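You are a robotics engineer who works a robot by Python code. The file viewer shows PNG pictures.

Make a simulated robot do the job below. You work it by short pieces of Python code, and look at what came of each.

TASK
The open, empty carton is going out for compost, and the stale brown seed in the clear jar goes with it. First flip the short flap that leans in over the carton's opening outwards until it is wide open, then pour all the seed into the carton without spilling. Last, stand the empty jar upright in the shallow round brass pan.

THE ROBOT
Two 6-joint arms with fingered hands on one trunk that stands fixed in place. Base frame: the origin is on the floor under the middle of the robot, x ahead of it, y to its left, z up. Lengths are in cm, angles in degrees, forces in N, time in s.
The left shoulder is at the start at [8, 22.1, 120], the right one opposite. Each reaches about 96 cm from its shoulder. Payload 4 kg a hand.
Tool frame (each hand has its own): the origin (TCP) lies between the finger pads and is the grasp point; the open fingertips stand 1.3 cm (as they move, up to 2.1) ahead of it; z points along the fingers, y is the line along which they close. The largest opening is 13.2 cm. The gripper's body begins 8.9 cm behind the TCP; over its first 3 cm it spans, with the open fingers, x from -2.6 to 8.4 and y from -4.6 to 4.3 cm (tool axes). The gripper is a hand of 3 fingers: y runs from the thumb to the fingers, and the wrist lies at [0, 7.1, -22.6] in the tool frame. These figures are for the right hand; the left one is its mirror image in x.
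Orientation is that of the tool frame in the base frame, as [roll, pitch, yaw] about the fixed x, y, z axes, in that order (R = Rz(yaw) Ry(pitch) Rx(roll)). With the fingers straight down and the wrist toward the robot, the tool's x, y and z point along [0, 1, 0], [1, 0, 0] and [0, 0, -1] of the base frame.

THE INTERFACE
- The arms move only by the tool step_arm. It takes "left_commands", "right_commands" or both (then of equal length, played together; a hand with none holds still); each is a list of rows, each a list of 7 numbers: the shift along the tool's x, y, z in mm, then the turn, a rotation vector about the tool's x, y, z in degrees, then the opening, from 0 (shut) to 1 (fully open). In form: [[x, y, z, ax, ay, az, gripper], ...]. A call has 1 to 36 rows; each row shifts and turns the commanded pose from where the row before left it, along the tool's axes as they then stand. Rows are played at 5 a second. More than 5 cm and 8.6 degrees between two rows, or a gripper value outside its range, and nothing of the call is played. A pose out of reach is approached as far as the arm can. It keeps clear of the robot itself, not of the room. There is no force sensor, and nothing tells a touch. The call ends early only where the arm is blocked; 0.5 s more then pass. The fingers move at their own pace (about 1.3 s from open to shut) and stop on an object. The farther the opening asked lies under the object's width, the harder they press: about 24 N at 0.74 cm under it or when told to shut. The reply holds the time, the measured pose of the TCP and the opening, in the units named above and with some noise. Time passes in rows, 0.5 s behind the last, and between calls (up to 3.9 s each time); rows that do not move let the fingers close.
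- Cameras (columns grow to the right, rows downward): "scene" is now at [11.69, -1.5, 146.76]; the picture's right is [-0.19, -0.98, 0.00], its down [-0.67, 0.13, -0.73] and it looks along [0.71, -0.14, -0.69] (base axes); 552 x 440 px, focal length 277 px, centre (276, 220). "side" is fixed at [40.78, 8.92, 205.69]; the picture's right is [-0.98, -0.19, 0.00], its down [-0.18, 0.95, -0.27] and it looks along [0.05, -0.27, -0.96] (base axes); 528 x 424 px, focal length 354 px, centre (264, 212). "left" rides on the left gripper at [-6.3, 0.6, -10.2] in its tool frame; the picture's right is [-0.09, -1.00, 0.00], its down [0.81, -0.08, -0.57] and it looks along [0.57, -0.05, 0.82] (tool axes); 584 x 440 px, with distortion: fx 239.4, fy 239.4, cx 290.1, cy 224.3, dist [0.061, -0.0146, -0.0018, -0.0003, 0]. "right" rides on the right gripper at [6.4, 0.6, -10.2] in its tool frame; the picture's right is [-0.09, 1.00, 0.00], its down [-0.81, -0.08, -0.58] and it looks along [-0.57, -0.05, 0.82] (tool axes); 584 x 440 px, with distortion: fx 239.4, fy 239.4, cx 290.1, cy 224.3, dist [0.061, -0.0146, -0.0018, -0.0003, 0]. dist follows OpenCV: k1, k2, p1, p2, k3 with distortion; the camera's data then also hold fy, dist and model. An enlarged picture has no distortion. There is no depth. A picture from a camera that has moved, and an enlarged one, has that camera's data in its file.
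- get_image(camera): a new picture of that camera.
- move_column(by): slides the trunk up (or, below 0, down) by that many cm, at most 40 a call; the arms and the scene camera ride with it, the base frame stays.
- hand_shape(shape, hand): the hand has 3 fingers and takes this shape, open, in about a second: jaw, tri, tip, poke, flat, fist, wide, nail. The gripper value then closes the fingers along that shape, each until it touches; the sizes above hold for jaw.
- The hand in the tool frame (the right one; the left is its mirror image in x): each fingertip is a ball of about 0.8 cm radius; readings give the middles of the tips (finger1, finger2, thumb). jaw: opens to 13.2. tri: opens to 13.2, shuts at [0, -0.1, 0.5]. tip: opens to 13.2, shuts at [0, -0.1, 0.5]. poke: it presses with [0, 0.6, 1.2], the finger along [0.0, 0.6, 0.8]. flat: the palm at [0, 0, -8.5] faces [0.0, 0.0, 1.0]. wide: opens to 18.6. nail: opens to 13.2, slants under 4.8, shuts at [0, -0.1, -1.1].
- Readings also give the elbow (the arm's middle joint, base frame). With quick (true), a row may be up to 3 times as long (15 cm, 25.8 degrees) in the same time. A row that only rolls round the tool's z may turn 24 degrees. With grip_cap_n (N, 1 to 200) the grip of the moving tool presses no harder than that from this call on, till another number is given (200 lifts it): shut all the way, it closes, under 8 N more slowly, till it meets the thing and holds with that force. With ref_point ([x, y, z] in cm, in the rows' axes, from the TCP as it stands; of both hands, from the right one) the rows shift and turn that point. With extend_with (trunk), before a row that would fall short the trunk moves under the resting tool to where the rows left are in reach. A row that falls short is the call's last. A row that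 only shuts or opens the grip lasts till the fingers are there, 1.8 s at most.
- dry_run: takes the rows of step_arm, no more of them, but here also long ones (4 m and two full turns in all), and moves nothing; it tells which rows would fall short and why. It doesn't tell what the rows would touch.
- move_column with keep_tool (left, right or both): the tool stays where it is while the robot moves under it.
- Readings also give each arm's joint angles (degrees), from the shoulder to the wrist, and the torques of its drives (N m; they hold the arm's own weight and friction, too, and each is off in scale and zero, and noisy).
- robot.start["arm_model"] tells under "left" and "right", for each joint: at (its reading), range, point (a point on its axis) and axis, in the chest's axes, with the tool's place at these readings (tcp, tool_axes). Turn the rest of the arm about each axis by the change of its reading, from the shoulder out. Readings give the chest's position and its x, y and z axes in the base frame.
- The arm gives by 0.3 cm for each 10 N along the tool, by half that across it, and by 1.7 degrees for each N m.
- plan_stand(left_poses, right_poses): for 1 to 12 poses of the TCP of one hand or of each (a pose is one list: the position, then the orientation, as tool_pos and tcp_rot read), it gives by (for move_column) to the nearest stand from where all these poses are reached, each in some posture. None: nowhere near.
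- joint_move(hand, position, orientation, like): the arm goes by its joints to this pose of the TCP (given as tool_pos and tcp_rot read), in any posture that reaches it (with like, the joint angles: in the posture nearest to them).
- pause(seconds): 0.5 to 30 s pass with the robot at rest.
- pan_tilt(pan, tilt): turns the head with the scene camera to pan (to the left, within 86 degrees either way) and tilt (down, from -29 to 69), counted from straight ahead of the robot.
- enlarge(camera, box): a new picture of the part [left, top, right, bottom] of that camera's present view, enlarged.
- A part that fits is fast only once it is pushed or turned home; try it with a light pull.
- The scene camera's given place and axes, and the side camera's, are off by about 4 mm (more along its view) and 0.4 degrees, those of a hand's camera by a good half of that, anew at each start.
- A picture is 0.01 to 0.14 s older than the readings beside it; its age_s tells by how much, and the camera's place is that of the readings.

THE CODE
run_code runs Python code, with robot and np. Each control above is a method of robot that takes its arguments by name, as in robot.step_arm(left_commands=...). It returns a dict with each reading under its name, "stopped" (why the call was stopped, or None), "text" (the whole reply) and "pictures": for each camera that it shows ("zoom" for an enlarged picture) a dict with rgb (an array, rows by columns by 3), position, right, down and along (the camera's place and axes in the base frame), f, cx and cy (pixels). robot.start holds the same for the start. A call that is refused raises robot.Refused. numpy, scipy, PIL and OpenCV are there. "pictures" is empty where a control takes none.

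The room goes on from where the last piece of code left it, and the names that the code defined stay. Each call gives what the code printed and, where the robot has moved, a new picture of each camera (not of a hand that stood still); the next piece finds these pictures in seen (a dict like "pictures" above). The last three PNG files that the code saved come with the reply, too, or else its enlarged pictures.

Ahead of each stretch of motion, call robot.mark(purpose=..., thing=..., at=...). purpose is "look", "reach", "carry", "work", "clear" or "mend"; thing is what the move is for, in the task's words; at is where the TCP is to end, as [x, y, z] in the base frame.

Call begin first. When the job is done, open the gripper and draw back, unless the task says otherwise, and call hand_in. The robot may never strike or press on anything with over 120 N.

Request:
begin()

```text
The code runs in /workdir/runs/start0.
time_s: 0.0
left_tool_pos: [68.84, 44.34, 62.56]
left_tcp_rot: [152.9, -9.4, 92.3]
left_opening: 13.16
left_shape: jaw
left_fingertips: [[-1.18, 7.4, 0.56], [1.26, 7.32, 0.48], [-0.05, -7.52, 0.43]]
left_joint angles: [17.8, 37.7, 0.0, 47.1, -12.3, -94.6, -14.4]
left_joint torques: [-1.31, 19.56, 1.24, 9.64, 0.08, 0.26, -0.07]
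left_elbow: [32.79, 30.07, 92.39]
right_tool_pos: [25.5, -22.52, 125.93]
right_tcp_rot: [180.0, 0.0, 90.0]
right_opening: 13.19
right_shape: jaw
right_fingertips: [[1.16, 7.41, 0.48], [-1.26, 7.42, 0.49], [0.0, -7.52, 0.43]]
right_joint angles: [1.1, 79.6, 0.0, 129.8, 0.7, 110.8, -0.6]
right_joint torques: [0.6, 18.43, -0.26, -4.35, 0.04, -0.59, 0.11]
right_elbow: [45.52, -23.01, 117.03]
trunk travel left (down, up): [-45.3, 38.7]
chest position: [0.4, 0.1, 119.94]
chest axes: [[1.0, -0.0002, -0.0033], [0.0002, 1.0, -0.0005], [0.0033, 0.0005, 1.0]]
head pan, tilt: [-10.9, 43.2]
at 0 s; pictures: scene, right, left, side
```

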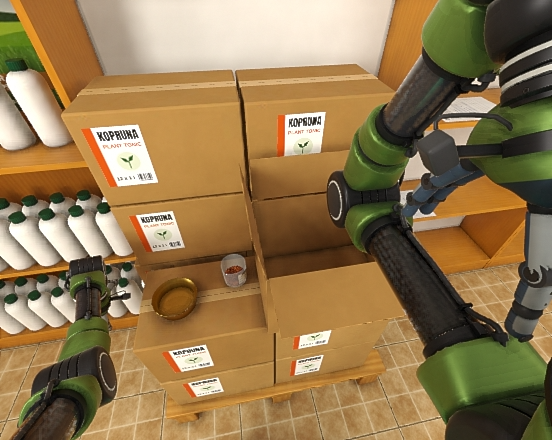

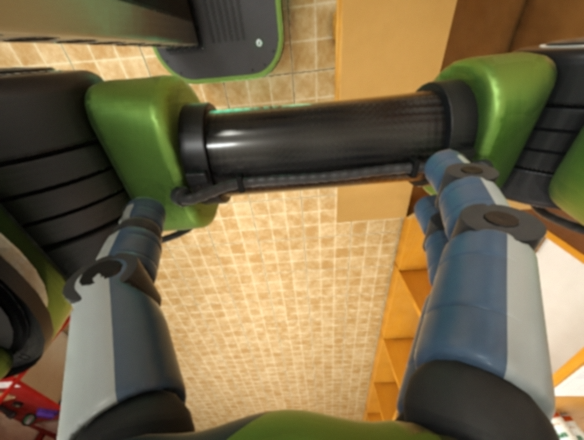

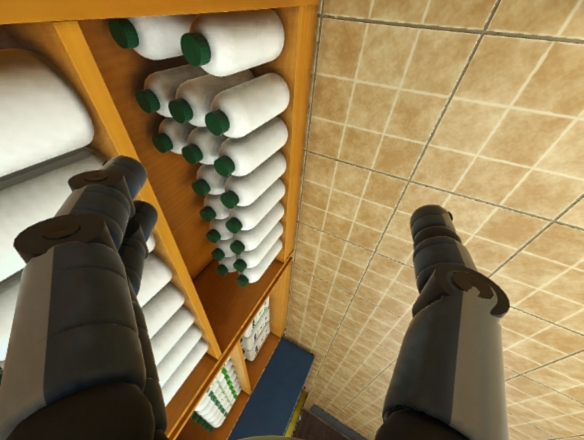

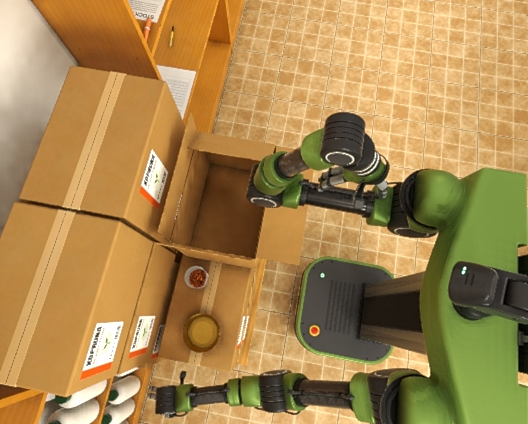

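```python
import numpy as np, cv2
from PIL import Image
print(robot.start.keys())
for k,v in robot.start.items():
    if k not in('pictures','text'): print(k, v)
for c,p in robot.start['pictures'].items():
    print(c,{k:v for k,v in p.items() if k!='rgb'})
z1=robot.enlarge(camera='scene',box=[130,140,410,360])
z2=robot.enlarge(camera='side',box=[140,100,330,375])
Image.fromarray(z1['pictures']['zoom']['rgb']).save('a.png')
Image.fromarray(z2['pictures']['zoom']['rgb']).save('b.png')
print(z1['pictures']['zoom']['rgb'].shape, {k:v for k,v in z1['pictures']['zoom'].items() if k!='rgb'})
print(z2['pictures']['zoom']['rgb'].shape, {k:v for k,v in z2['pictures']['zoom'].items() if k!='rgb'})
```

```text
dict_keys(['stopped', 'text', 'time_s', 'left_tool_pos', 'left_tcp_rot', 'left_opening', 'left_shape', 'left_fingertips', 'left_joint angles', 'left_joint torques', 'left_elbow', 'right_tool_pos', 'right_tcp_rot', 'right_opening', 'right_shape', 'right_fingertips', 'right_joint angles', 'right_joint torques', 'right_elbow', 'trunk travel left (down, up)', 'chest position', 'chest axes', 'head pan, tilt', 'pictures', 'arm_model'])
stopped None
time_s 0.0
left_tool_pos [68.84, 44.34, 62.56]
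left_tcp_rot [152.9, -9.4, 92.3]
left_opening 13.16
left_shape jaw
left_fingertips [[-1.18, 7.4, 0.56], [1.26, 7.32, 0.48], [-0.05, -7.52, 0.43]]
left_joint angles [17.8, 37.7, 0.0, 47.1, -12.3, -94.6, -14.4]
left_joint torques [-1.31, 19.56, 1.24, 9.64, 0.08, 0.26, -0.07]
left_elbow [32.79, 30.07, 92.39]
right_tool_pos [25.5, -22.52, 125.93]
right_tcp_rot [180.0, 0.0, 90.0]
right_opening 13.19
right_shape jaw
right_fingertips [[1.16, 7.41, 0.48], [-1.26, 7.42, 0.49], [0.0, -7.52, 0.43]]
right_joint angles [1.1, 79.6, 0.0, 129.8, 0.7, 110.8, -0.6]
right_joint torques [0.6, 18.43, -0.26, -4.35, 0.04, -0.59, 0.11]
right_elbow [45.52, -23.01, 117.03]
trunk travel left (down, up) [-45.3, 38.7]
chest position [0.4, 0.1, 119.94]
chest axes [[1.0, -0.0002, -0.0033], [0.0002, 1.0, -0.0005], [0.0033, 0.0005, 1.0]]
head pan, tilt [-10.9, 43.2]
arm_model {'left': {'at': [17.79, 37.65, 0.0, 47.14, -12.35, -94.65, -14.36], 'range': [[-107.0, 107.0], [-66.0, 124.0], [0.0, 0.0], [2.0, 147.0], [-164.0, 164.0], [-115.0, 115.0], [-172.0, 172.0]], 'point': [[7.58, 22.02, 10.41], [7.61, 22.03, 0.05], [14.18, 24.13, -8.84], [32.37, 29.95, -27.24], [42.44, 33.18, -31.98], [64.5, 40.26, -34.01], [62.93, 41.32, -40.76]], 'axis': [[-0.0033, -0.0005, 1.0], [0.3055, -0.9522, 0.0005], [0.0, 0.0, 0.0], [0.3055, -0.9522, 0.0005], [-0.9486, -0.3043, 0.0876], [0.2806, -0.936, -0.2125], [0.2231, -0.1517, 0.9629]], 'slides': [False, False, False, False, False, False, False], 'tcp': [68.48, 44.25, -56.97], 'tool_axes': [[-0.0404, 0.9855, 0.1646], [0.8895, -0.0396, 0.4552], [0.4552, 0.1648, -0.875]]}, 'right': {'at': [1.12, 79.63, 0.0, 129.76, 0.75, 110.76, -0.6], 'range': [[-107.0, 107.0], [-66.0, 124.0], [0.0, 0.0], [2.0, 147.0], [-164.0, 164.0], [-115.0, 115.0], [-172.0, 172.0]], 'point': [[7.58, -22.15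, 10.39], [7.61, -22.14, 0.03], [18.68, -22.36, -1.96], [45.18, -22.88, -2.87], [43.08, -22.84, 8.52], [31.61, -22.63, 28.75], [27.14, -22.62, 23.36]], 'axis': [[0.0033, 0.0005, -1.0], [-0.0196, -0.9998, -0.0005], [0.0, 0.0, 0.0], [-0.0196, -0.9998, -0.0005], [-0.4934, 0.0092, 0.8697], [-0.0082, -0.9999, 0.0059], [-0.6384, 0.0007, -0.7697]], 'slides': [False, False, False, False, False, False, False], 'tcp': [24.66, -22.61, 6.15], 'tool_axes': [[0.0001, 1.0, 0.0008], [1.0, -0.0001, 0.0058], [0.0058, 0.0008, -1.0]]}}
scene {'position': array([ 11.69,  -1.5 , 146.76]), 'right': array([-0.1887, -0.982 ,  0.0011]), 'down': array([-0.6748,  0.1289, -0.7267]), 'along': array([ 0.7135, -0.1379, -0.687 ]), 'f': 277.3, 'cx': 276.0, 'cy': 220.0, 'age_s': 0.044}
right {'position': array([ 26.06, -16.15, 136.07]), 'right': array([ 9.958e-01, -9.160e-02, -2.000e-04]), 'down': array([-0.0748, -0.8147,  0.575 ]), 'along': array([-0.0529, -0.5726, -0.8181]), 'f': 239.4, 'cx': 290.1, 'cy': 224.3, 'fy': 239.4, 'dist': array([ 0.061 , -0.0146, -0.0018, -0.0003,  0.    ]), 'model': 'radial', 'age_s': 0.041}
left {'position': array([65.14, 36.41, 70.8 ]), 'right': array([-0.8854, -0.0523, -0.4619]), 'down': array([-0.3576,  0.7114,  0.6049]), 'along': array([ 0.297 ,  0.7008, -0.6485]), 'f': 239.4, 'cx': 290.1, 'cy': 224.3, 'fy': 239.4, 'dist': array([ 0.061 , -0.0146, -0.0018, -0.0003,  0.    ]), 'model': 'radial', 'age_s': 0.039}
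side {'position': array([ 40.78,   8.92, 205.69]), 'right': array([-0.9826, -0.1857,  0.    ]), 'down': array([-0.1788,  0.9461, -0.2701]), 'along': array([ 0.0502, -0.2654, -0.9628]), 'f': 353.7, 'cx': 264.0, 'cy': 212.0, 'age_s': 0.029}
(440, 552, 3) {'position': array([ 11.69,  -1.5 , 146.76]), 'right': array([-0.1887, -0.982 ,  0.0011]), 'down': array([-0.6748,  0.1289, -0.7267]), 'along': array([ 0.7135, -0.1379, -0.687 ]), 'f': 546.6, 'cx': 287.8, 'cy': 160.9, 'age_s': 0.044}
(424, 528, 3) {'position': array([ 40.78,   8.92, 205.69]), 'right': array([-0.9826, -0.1857,  0.    ]), 'down': array([-0.1788,  0.9461, -0.2701]), 'along': array([ 0.0502, -0.2654, -0.9628]), 'f': 545.3, 'cx': 308.7, 'cy': 172.7, 'age_s': 0.029}
at 0 s; pictures: a.png, b.png
```

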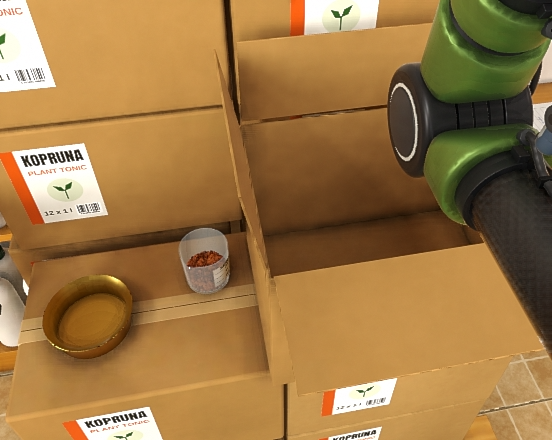

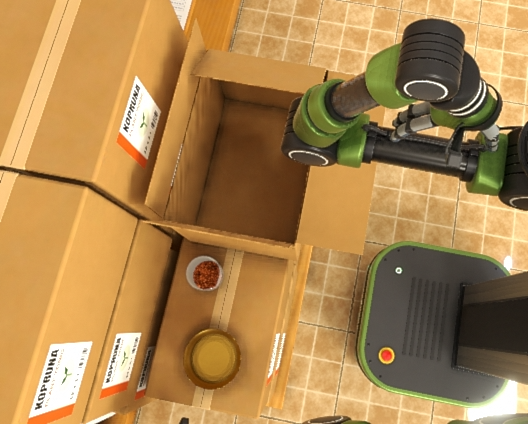

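```python
def zoom(cam,box,name,scale=2):
    r=robot.enlarge(camera=cam,box=box)['pictures']['zoom']
    im=Image.fromarray(r['rgb'])
    if scale!=1: im=im.resize((im.width*scale,im.height*scale),Image.LANCZOS)
    im.save(name)
    r=dict(r); r['scale']=scale
    return r
def ray(c,u,v):
    s=c.get('scale',1)
    u=(u+0.5)/s-0.5; v=(v+0.5)/s-0.5
    if 'dist' in c and c['dist'] is not None and np.any(c['dist']):
        K=np.array([[c['f'],0,c['cx']],[0,c.get('fy',c['f']),c['cy']],[0,0,1]])
        x,y=cv2.undistortPoints(np.array([[[u,v]]],float),K,np.array(c['dist']))[0,0]
    else:
        x=(u-c['cx'])/c['f']; y=(v-c['cy'])/c['f']
    d=x*np.array(c['right'])+y*np.array(c['down'])+np.array(c['along'])
    return np.array(c['position'],float),d/np.linalg.norm(d)
def tri(*obs):
    A=np.zeros((3,3));b=np.zeros(3);rs=[]
    for c,u,v in obs:
        p,d=ray(c,u,v);M=np.eye(3)-np.outer(d,d);A+=M;b+=M@p;rs.append((p,M))
    X=np.linalg.solve(A,b)
    return X.round(2),[round(float(np.linalg.norm(M@(X-p))),2) for p,M in rs]
def onz(c,u,v,z):
    p,d=ray(c,u,v);return (p+d*(z-p[2])/d[2]).round(2)
def proj(c,X):
    X=np.atleast_2d(np.array(X,float))-np.array(c['position'])
    P=np.stack([X@np.array(c['right']),X@np.array(c['down']),X@np.array(c['along'])],1)
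    if 'dist' in c and c['dist'] is not None and np.any(c['dist']):
        K=np.array([[c['f'],0,c['cx']],[0,c.get('fy',c['f']),c['cy']],[0,0,1]])
        uv=cv2.projectPoints(P,np.zeros(3),np.zeros(3),K,np.array(c['dist']))[0][:,0]
    else:
        uv=np.stack([P[:,0]/P[:,2]*c['f']+c['cx'],P[:,1]/P[:,2]*c['f']+c['cy']],1)
    s=c.get('scale',1)
    return (uv+0.5)*s-0.5
A=zoom('scene',[210,140,410,350],'a.png')
B=zoom('side',[150,105,315,280],'b.png')
```

```text
at 0 s; pictures: a.png, b.png
```

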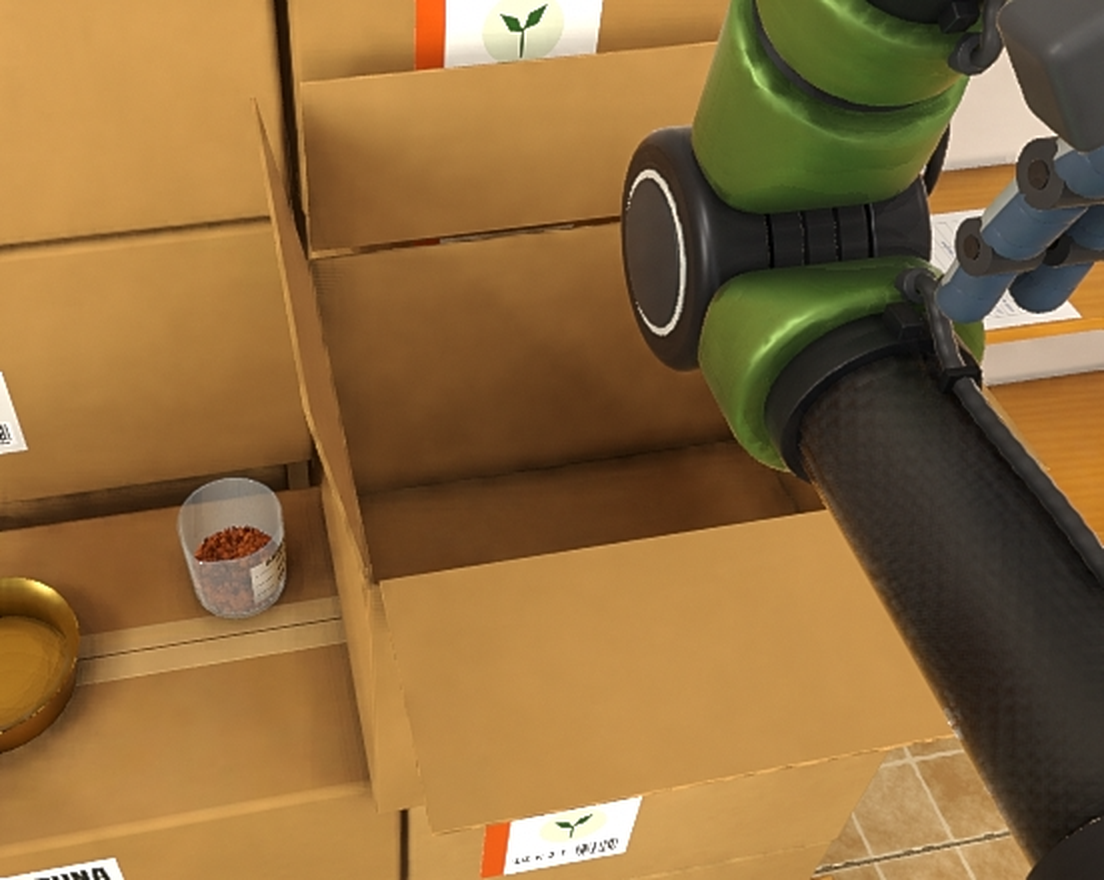

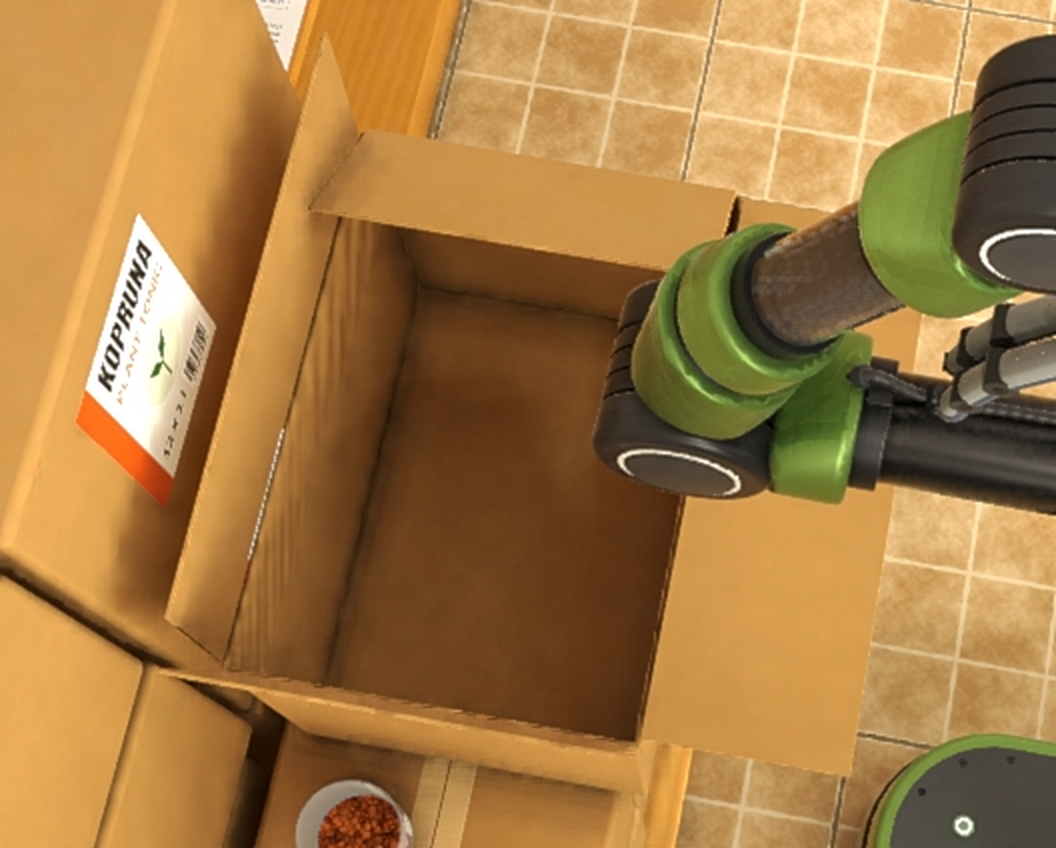

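```python
print('far left rim',tri((A,313,260),(B,226,665)))
print('near left rim',tri((A,375,582),(B,640,742)))
print('far flap top left',tri((A,302,83),(B,166,617)))
print('left flap far top',tri((A,254,98),(B,160,671)))
print('near flap left outer',tri((A,435,833),(B,850,773)))
print('near left bottom',tri((A,378,811),(B,640,792)))
print('inner bottom far left',tri((A,358,494),(B,328,680)))
C=zoom('scene',[140,240,270,340],'a.png')
D=zoom('side',[160,245,270,365],'b.png')
E=zoom('scene',[300,130,430,340],'c.png')
```

```text
far left rim (array([73.96, -6.47, 95.2 ]), [0.21, 0.21])
near left rim (array([46.33, -6.28, 96.18]), [0.08, 0.08])
far flap top left (array([ 73.84,  -6.59, 109.27]), [0.19, 0.19])
left flap far top (array([ 73.52,  -3.57, 108.75]), [0.21, 0.21])
near flap left outer (array([32.83, -6.7 , 96.61]), [0.02, 0.02])
near left bottom (array([46.96, -6.13, 68.34]), [0.0, 0.0])
inner bottom far left (array([73.01, -9.46, 70.39]), [0.54, 0.54])
at 0 s; pictures: a.png, b.png, c.png
```

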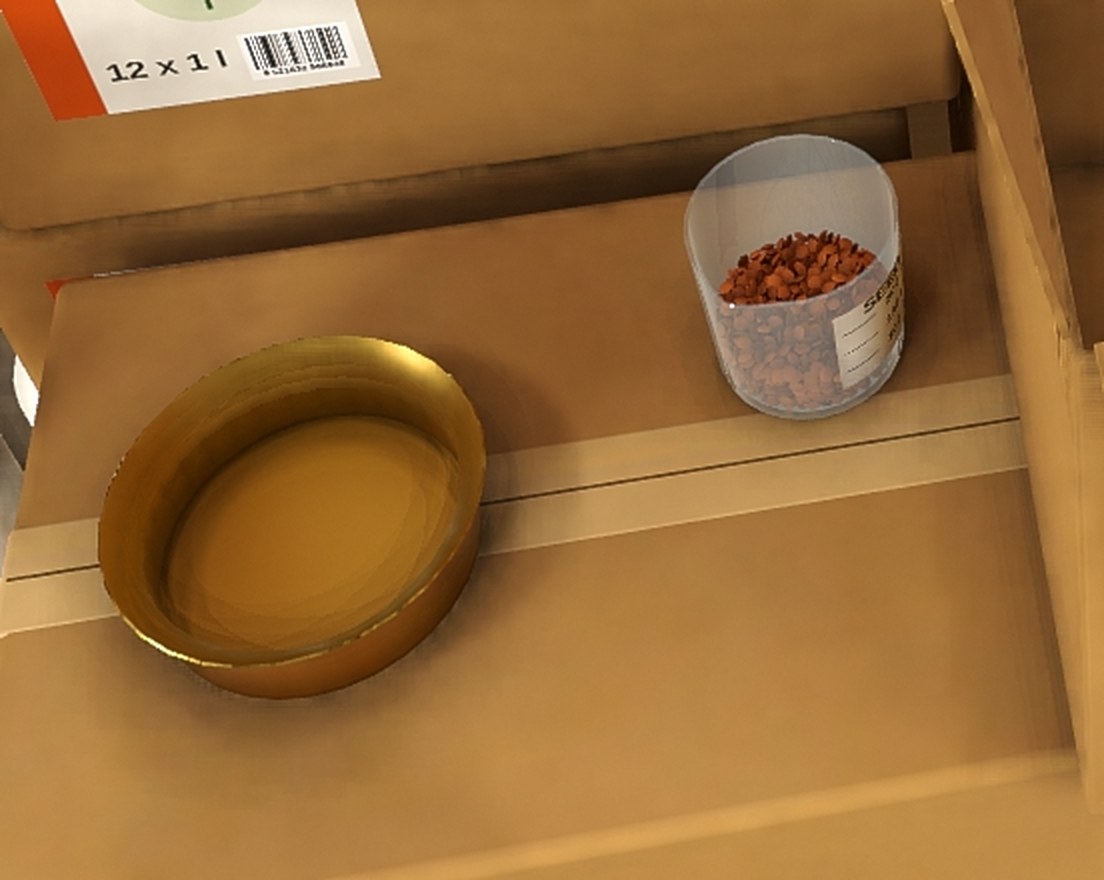

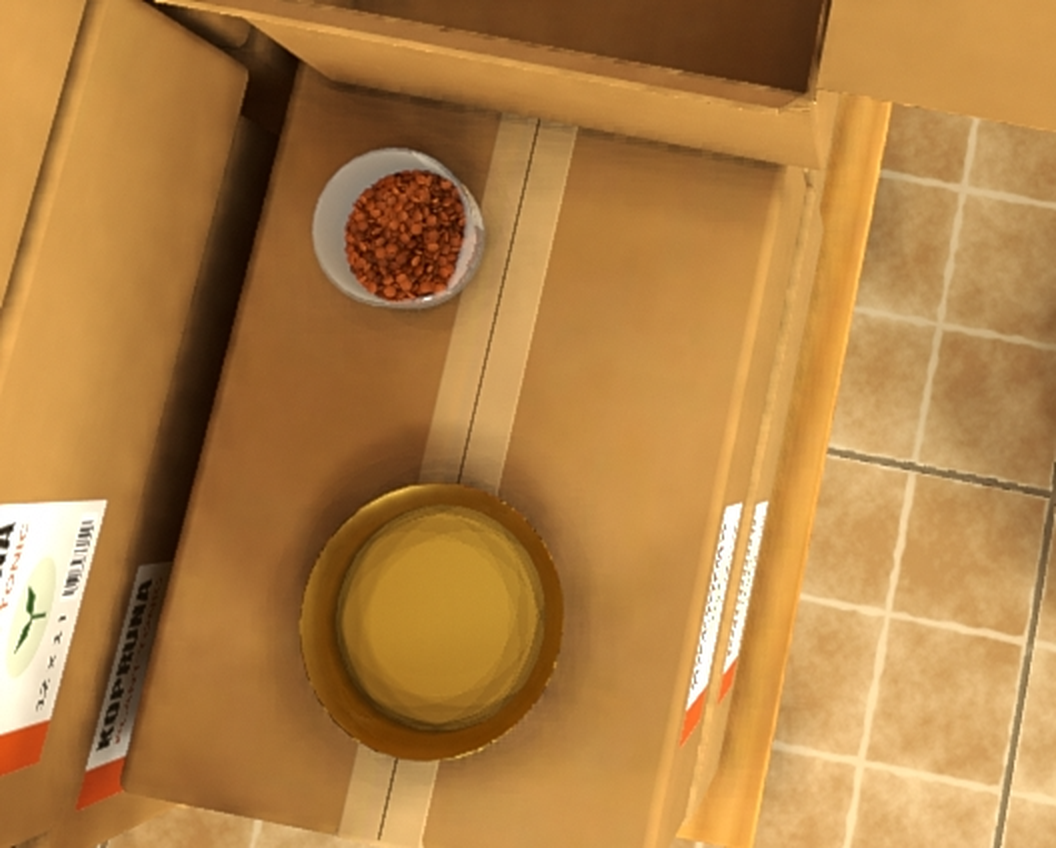

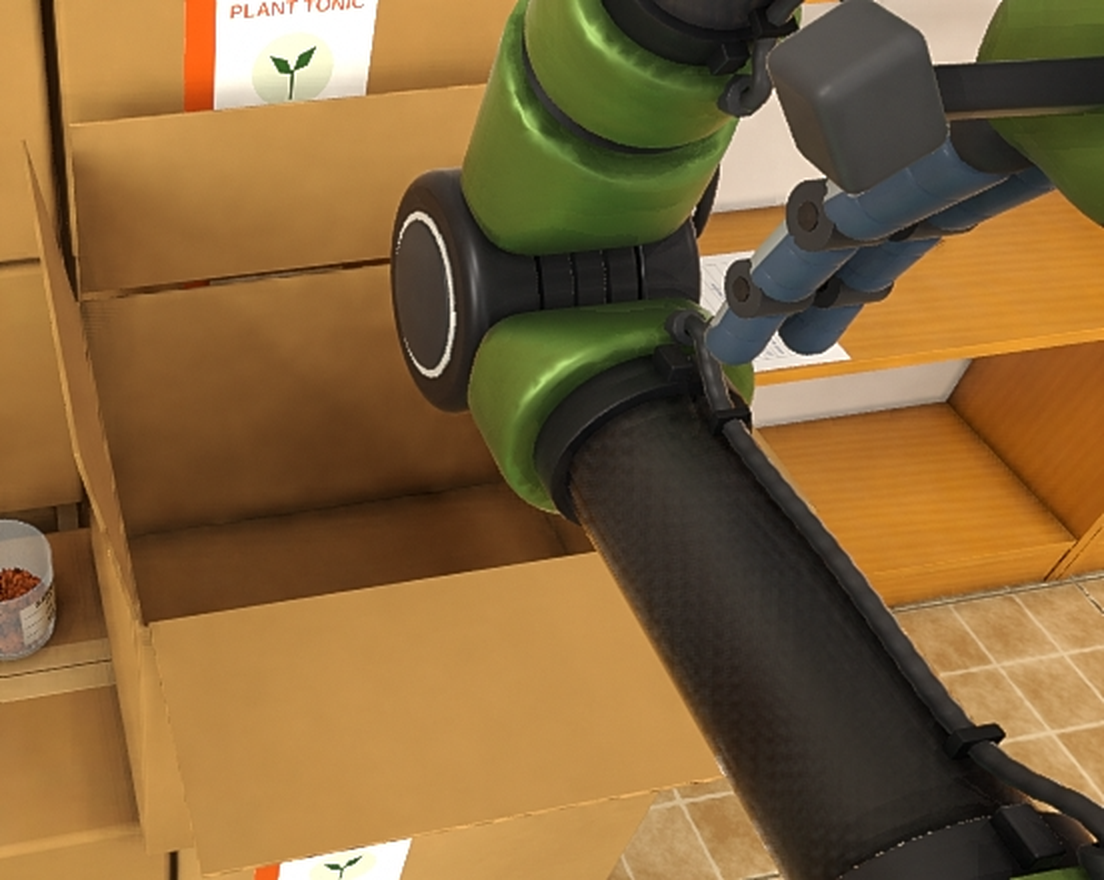

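```python
from scipy.optimize import least_squares
def fitcirc(obs,x0):
    def f(p):
        r=[]
        for c,pts in obs:
            for u,v in pts:
                q,d=ray(c,u,v);X=q+d*(p[2]-q[2])/d[2]
                r.append(np.hypot(X[0]-p[0],X[1]-p[1])-p[3])
        return r
    s=least_squares(f,x0);return s.x.round(2),np.round(s.fun,2)
print('jar rim',fitcirc([(C,[(685,225),(805,135),(899,215),(770,305),(732,305),(740,152),(865,156),(850,284)]),(D,[(313,228),(395,148),(392,305),(337,172),(335,285),(440,165)])],[65,3,78,4]))
print('pan rim',fitcirc([(C,[(98,545),(335,336),(486,465),(230,667),(140,430),(420,350),(400,603),(150,640)]),(D,[(301,620),(440,484),(564,615),(430,760),(340,525),(525,520),(530,715),(340,720)])],[60,20,72,7]))
print('tape',tri((C,1020,419),(D,538,121)), tri((C,8,580),(D,380,838)))
print('box corner', tri((C,62,283),(D,125,790)))
for z in (68,68.5,69):
    print(z,[onz(C,*p,z) for p in [(810,418),(740,400),(895,375),(906,340)]])
# right flap
for n,p in dict(hinge_far=(362,131),hinge_near=(737,191),nearflap_r=(740,197)).items(): print(n,onz(B,*p,95.7))
for z in (96,100,103,105,107,109): print(z,onz(B,311,209,z),onz(B,660,268,z),onz(B,326,33,z))
F=zoom('side',[175,115,285,175],'a.png')
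G=zoom('scene',[215,245,255,295],'b.png')
H=zoom('side',[178,258,218,298],'c.png')
```

```text
jar rim (array([67.36,  1.69, 76.51,  3.95]), array([-0.2 ,  0.12,  0.21, -0.13,  0.16, -0.07,  0.08, -0.04, -0.04,
       -0.11,  0.14, -0.09,  0.09, -0.11]))
pan rim (array([61.32, 20.03, 73.17,  6.59]), array([-0.24, -0.03,  0.27, -0.03, -0.1 ,  0.22, -0.06, -0.18,  0.01,
       -0.25,  0.03,  0.22, -0.04, -0.18,  0.34,  0.01]))
tape (array([62.34, -5.85, 68.61]), [0.18, 0.18]) (array([62.18, 31.08, 69.08]), [0.24, 0.24])
box corner (array([75.55, 31.21, 68.91]), [0.35, 0.35])
68 [array([64.34,  1.92, 68.  ]), array([65.66,  4.53, 68.  ]), array([65.67, -1.53, 68.  ]), array([67.22, -2.14, 68.  ])]
68.5 [array([64. ,  1.9, 68.5]), array([65.32,  4.49, 68.5 ]), array([65.33, -1.53, 68.5 ]), array([66.87, -2.14, 68.5 ])]
69 [array([63.67,  1.88, 69.  ]), array([64.98,  4.45, 69.  ]), array([64.99, -1.53, 69.  ]), array([66.52, -2.13, 69.  ])]
hinge_far [ 74.16 -45.36  95.7 ]
hinge_near [ 47.1 -45.7  95.7]
nearflap_r [ 46.81 -45.29  95.7 ]
96 [ 76.15 -38.65  96.  ] [ 51.29 -38.8   96.  ] [ 78.47 -52.37  96.  ]
100 [ 74.86 -36.92 100.  ] [ 50.91 -37.06 100.  ] [ 77.09 -50.13 100.  ]
103 [ 73.89 -35.62 103.  ] [ 50.62 -35.75 103.  ] [ 76.06 -48.46 103.  ]
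105 [ 73.25 -34.75 105.  ] [ 50.43 -34.88 105.  ] [ 75.38 -47.34 105.  ]
107 [ 72.6  -33.88 107.  ] [ 50.24 -34.01 107.  ] [ 74.69 -46.22 107.  ]
109 [ 71.96 -33.01 109.  ] [ 50.05 -33.14 109.  ] [ 74.  -45.1 109. ]
at 0 s; pictures: a.png, b.png, c.png
```

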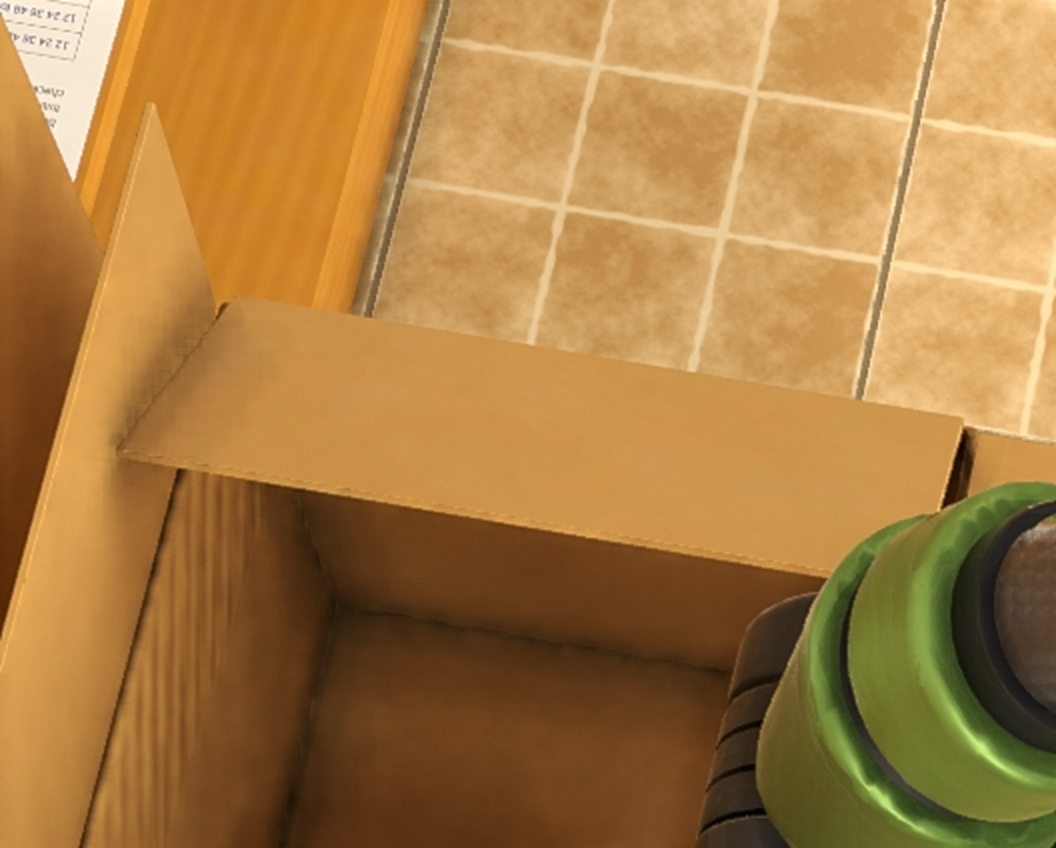

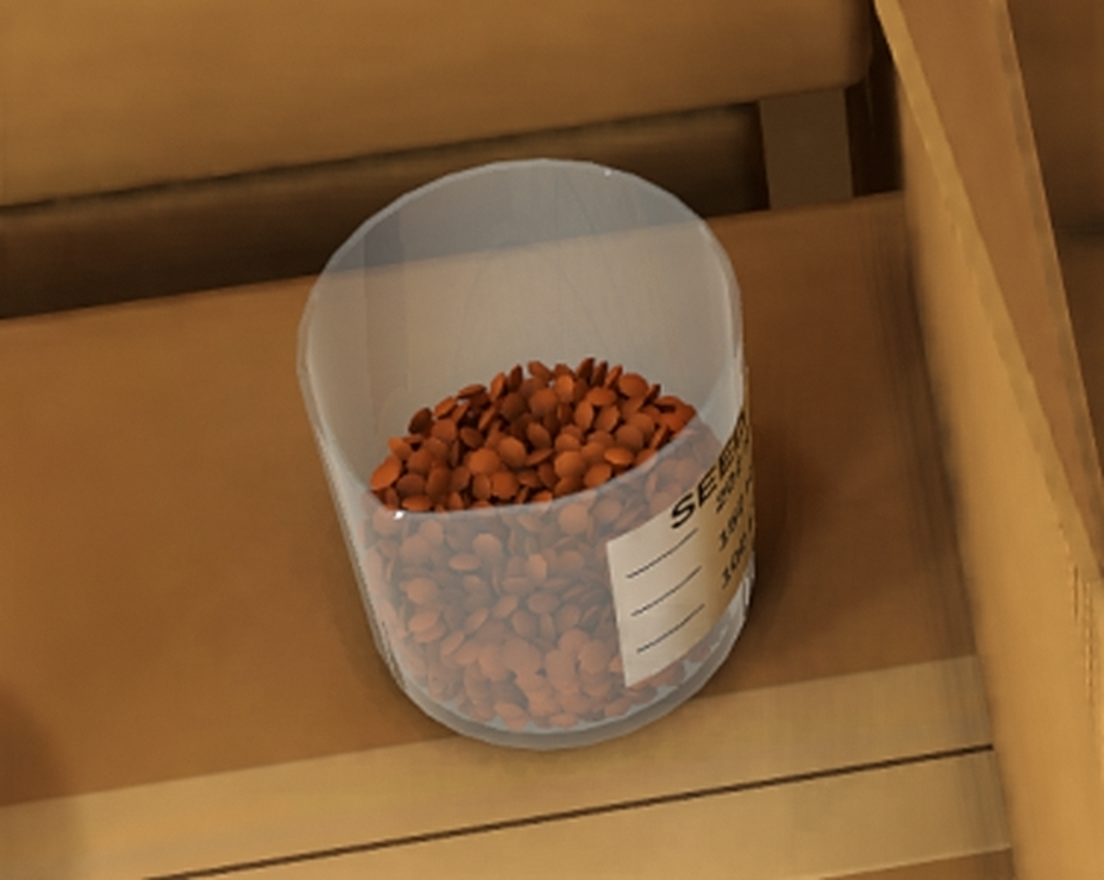

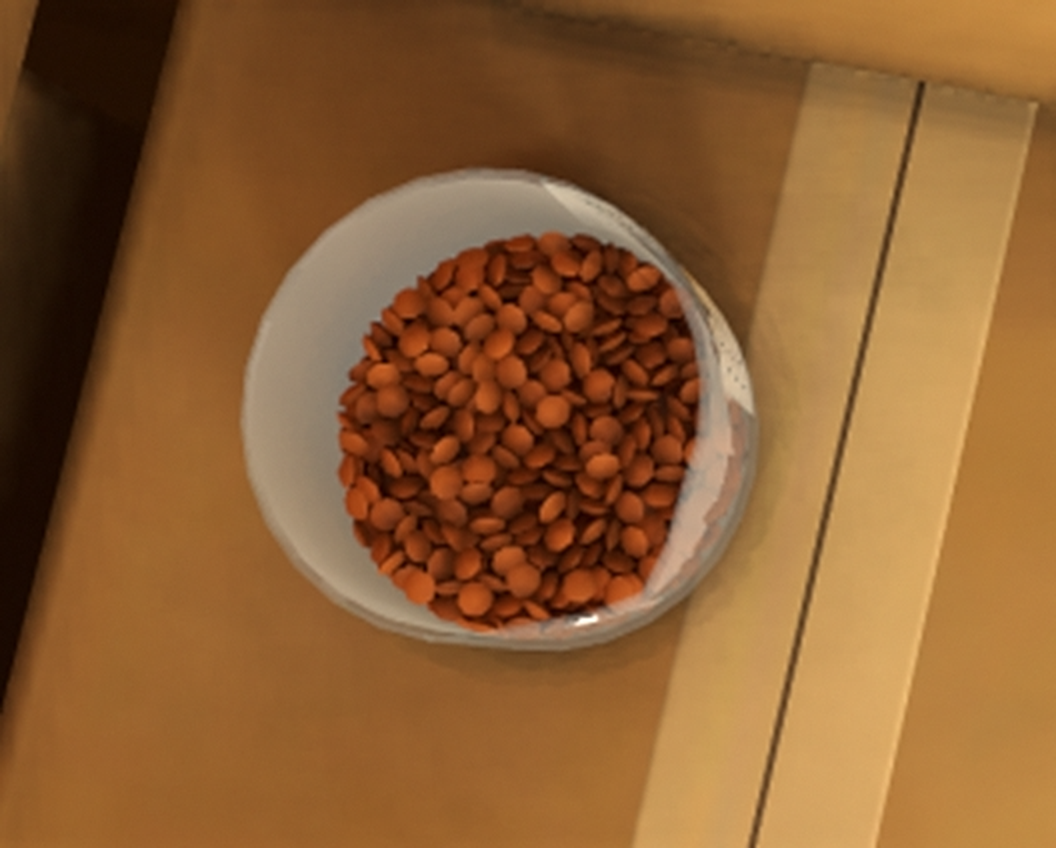

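```python
S=robot.start['pictures']['scene']; T=robot.start['pictures']['side']
I1=zoom('scene',[40,40,300,250],'a.png')
I2=zoom('side',[0,0,264,212],'b.png')
I3=zoom('side',[0,212,264,424],'c.png')
from scipy.spatial.transform import Rotation as Rot, Slerp
AM=robot.start['arm_model']
CH0=np.array(robot.start['chest position']); CA=np.array(robot.start['chest axes']).T
IDX=[0,1,3,4,5,6]
def fk(side,q,h=0.0,full=False):
    m=AM[side]; R=np.eye(3); t=np.zeros(3); pts=[]; axs=[]
    for i in range(7):
        p=np.array(m['point'][i]); a=np.array(m['axis'][i])
        pts.append(R@p+t); axs.append(R@a)
        if i==2: continue
        Ri=Rot.from_rotvec(a/np.linalg.norm(a)*np.radians(q[i]-m['at'][i])).as_matrix()
        t=R@(p-Ri@p)+t; R=R@Ri
    o=CH0+[0,0,h]
    P=CA@(R@np.array(m['tcp'])+t)+o
    Rt=Rot.from_matrix(CA@R@np.array(m['tool_axes']).T).as_matrix()
    if full: return P,Rt,np.array([CA@p+o for p in pts]),np.array([CA@a for a in axs])
    return P,Rt
def ik(side,P,R,q0,h=0.0,it=60):
    q=np.array(q0,float)
    for _ in range(it):
        p,r,pts,axs=fk(side,q,h,True)
        e=np.r_[P-p,20*Rot.from_matrix(R@r.T).as_rotvec()]
        if np.linalg.norm(e)<1e-3: break
        J=np.array([np.r_[np.cross(axs[i],p-pts[i]),20*axs[i]] for i in IDX]).T
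        dq=np.degrees(np.linalg.solve(J.T@J+0.5*np.eye(6),J.T@e))
        dq*=min(1,20/np.abs(dq).max())
        q[IDX]+=dq
    return q,float(np.linalg.norm(e))
def margin(side,q):
    r=np.array(AM[side]['range'])[IDX]; qq=np.array(q)[IDX]
    return float(min((qq-r[:,0]).min(),(r[:,1]-qq).min()))
def rpy2R(r): return Rot.from_euler('xyz',r,degrees=True).as_matrix()
def R2rpy(R): return Rot.from_matrix(R).as_euler('xyz',degrees=True)
for s in('left','right'):
    P,R=fk(s,robot.start[s+'_joint angles']);print(P,R2rpy(R))
```

```text
[68.75021179 44.30722915 62.75214211] [152.64176806  -9.41172493  92.27939141]
[ 25.08872127 -22.49100655 125.99173102] [ 1.79806294e+02 -4.11840683e-02  8.99595494e+01]
at 0 s; pictures: a.png, b.png, c.png
```

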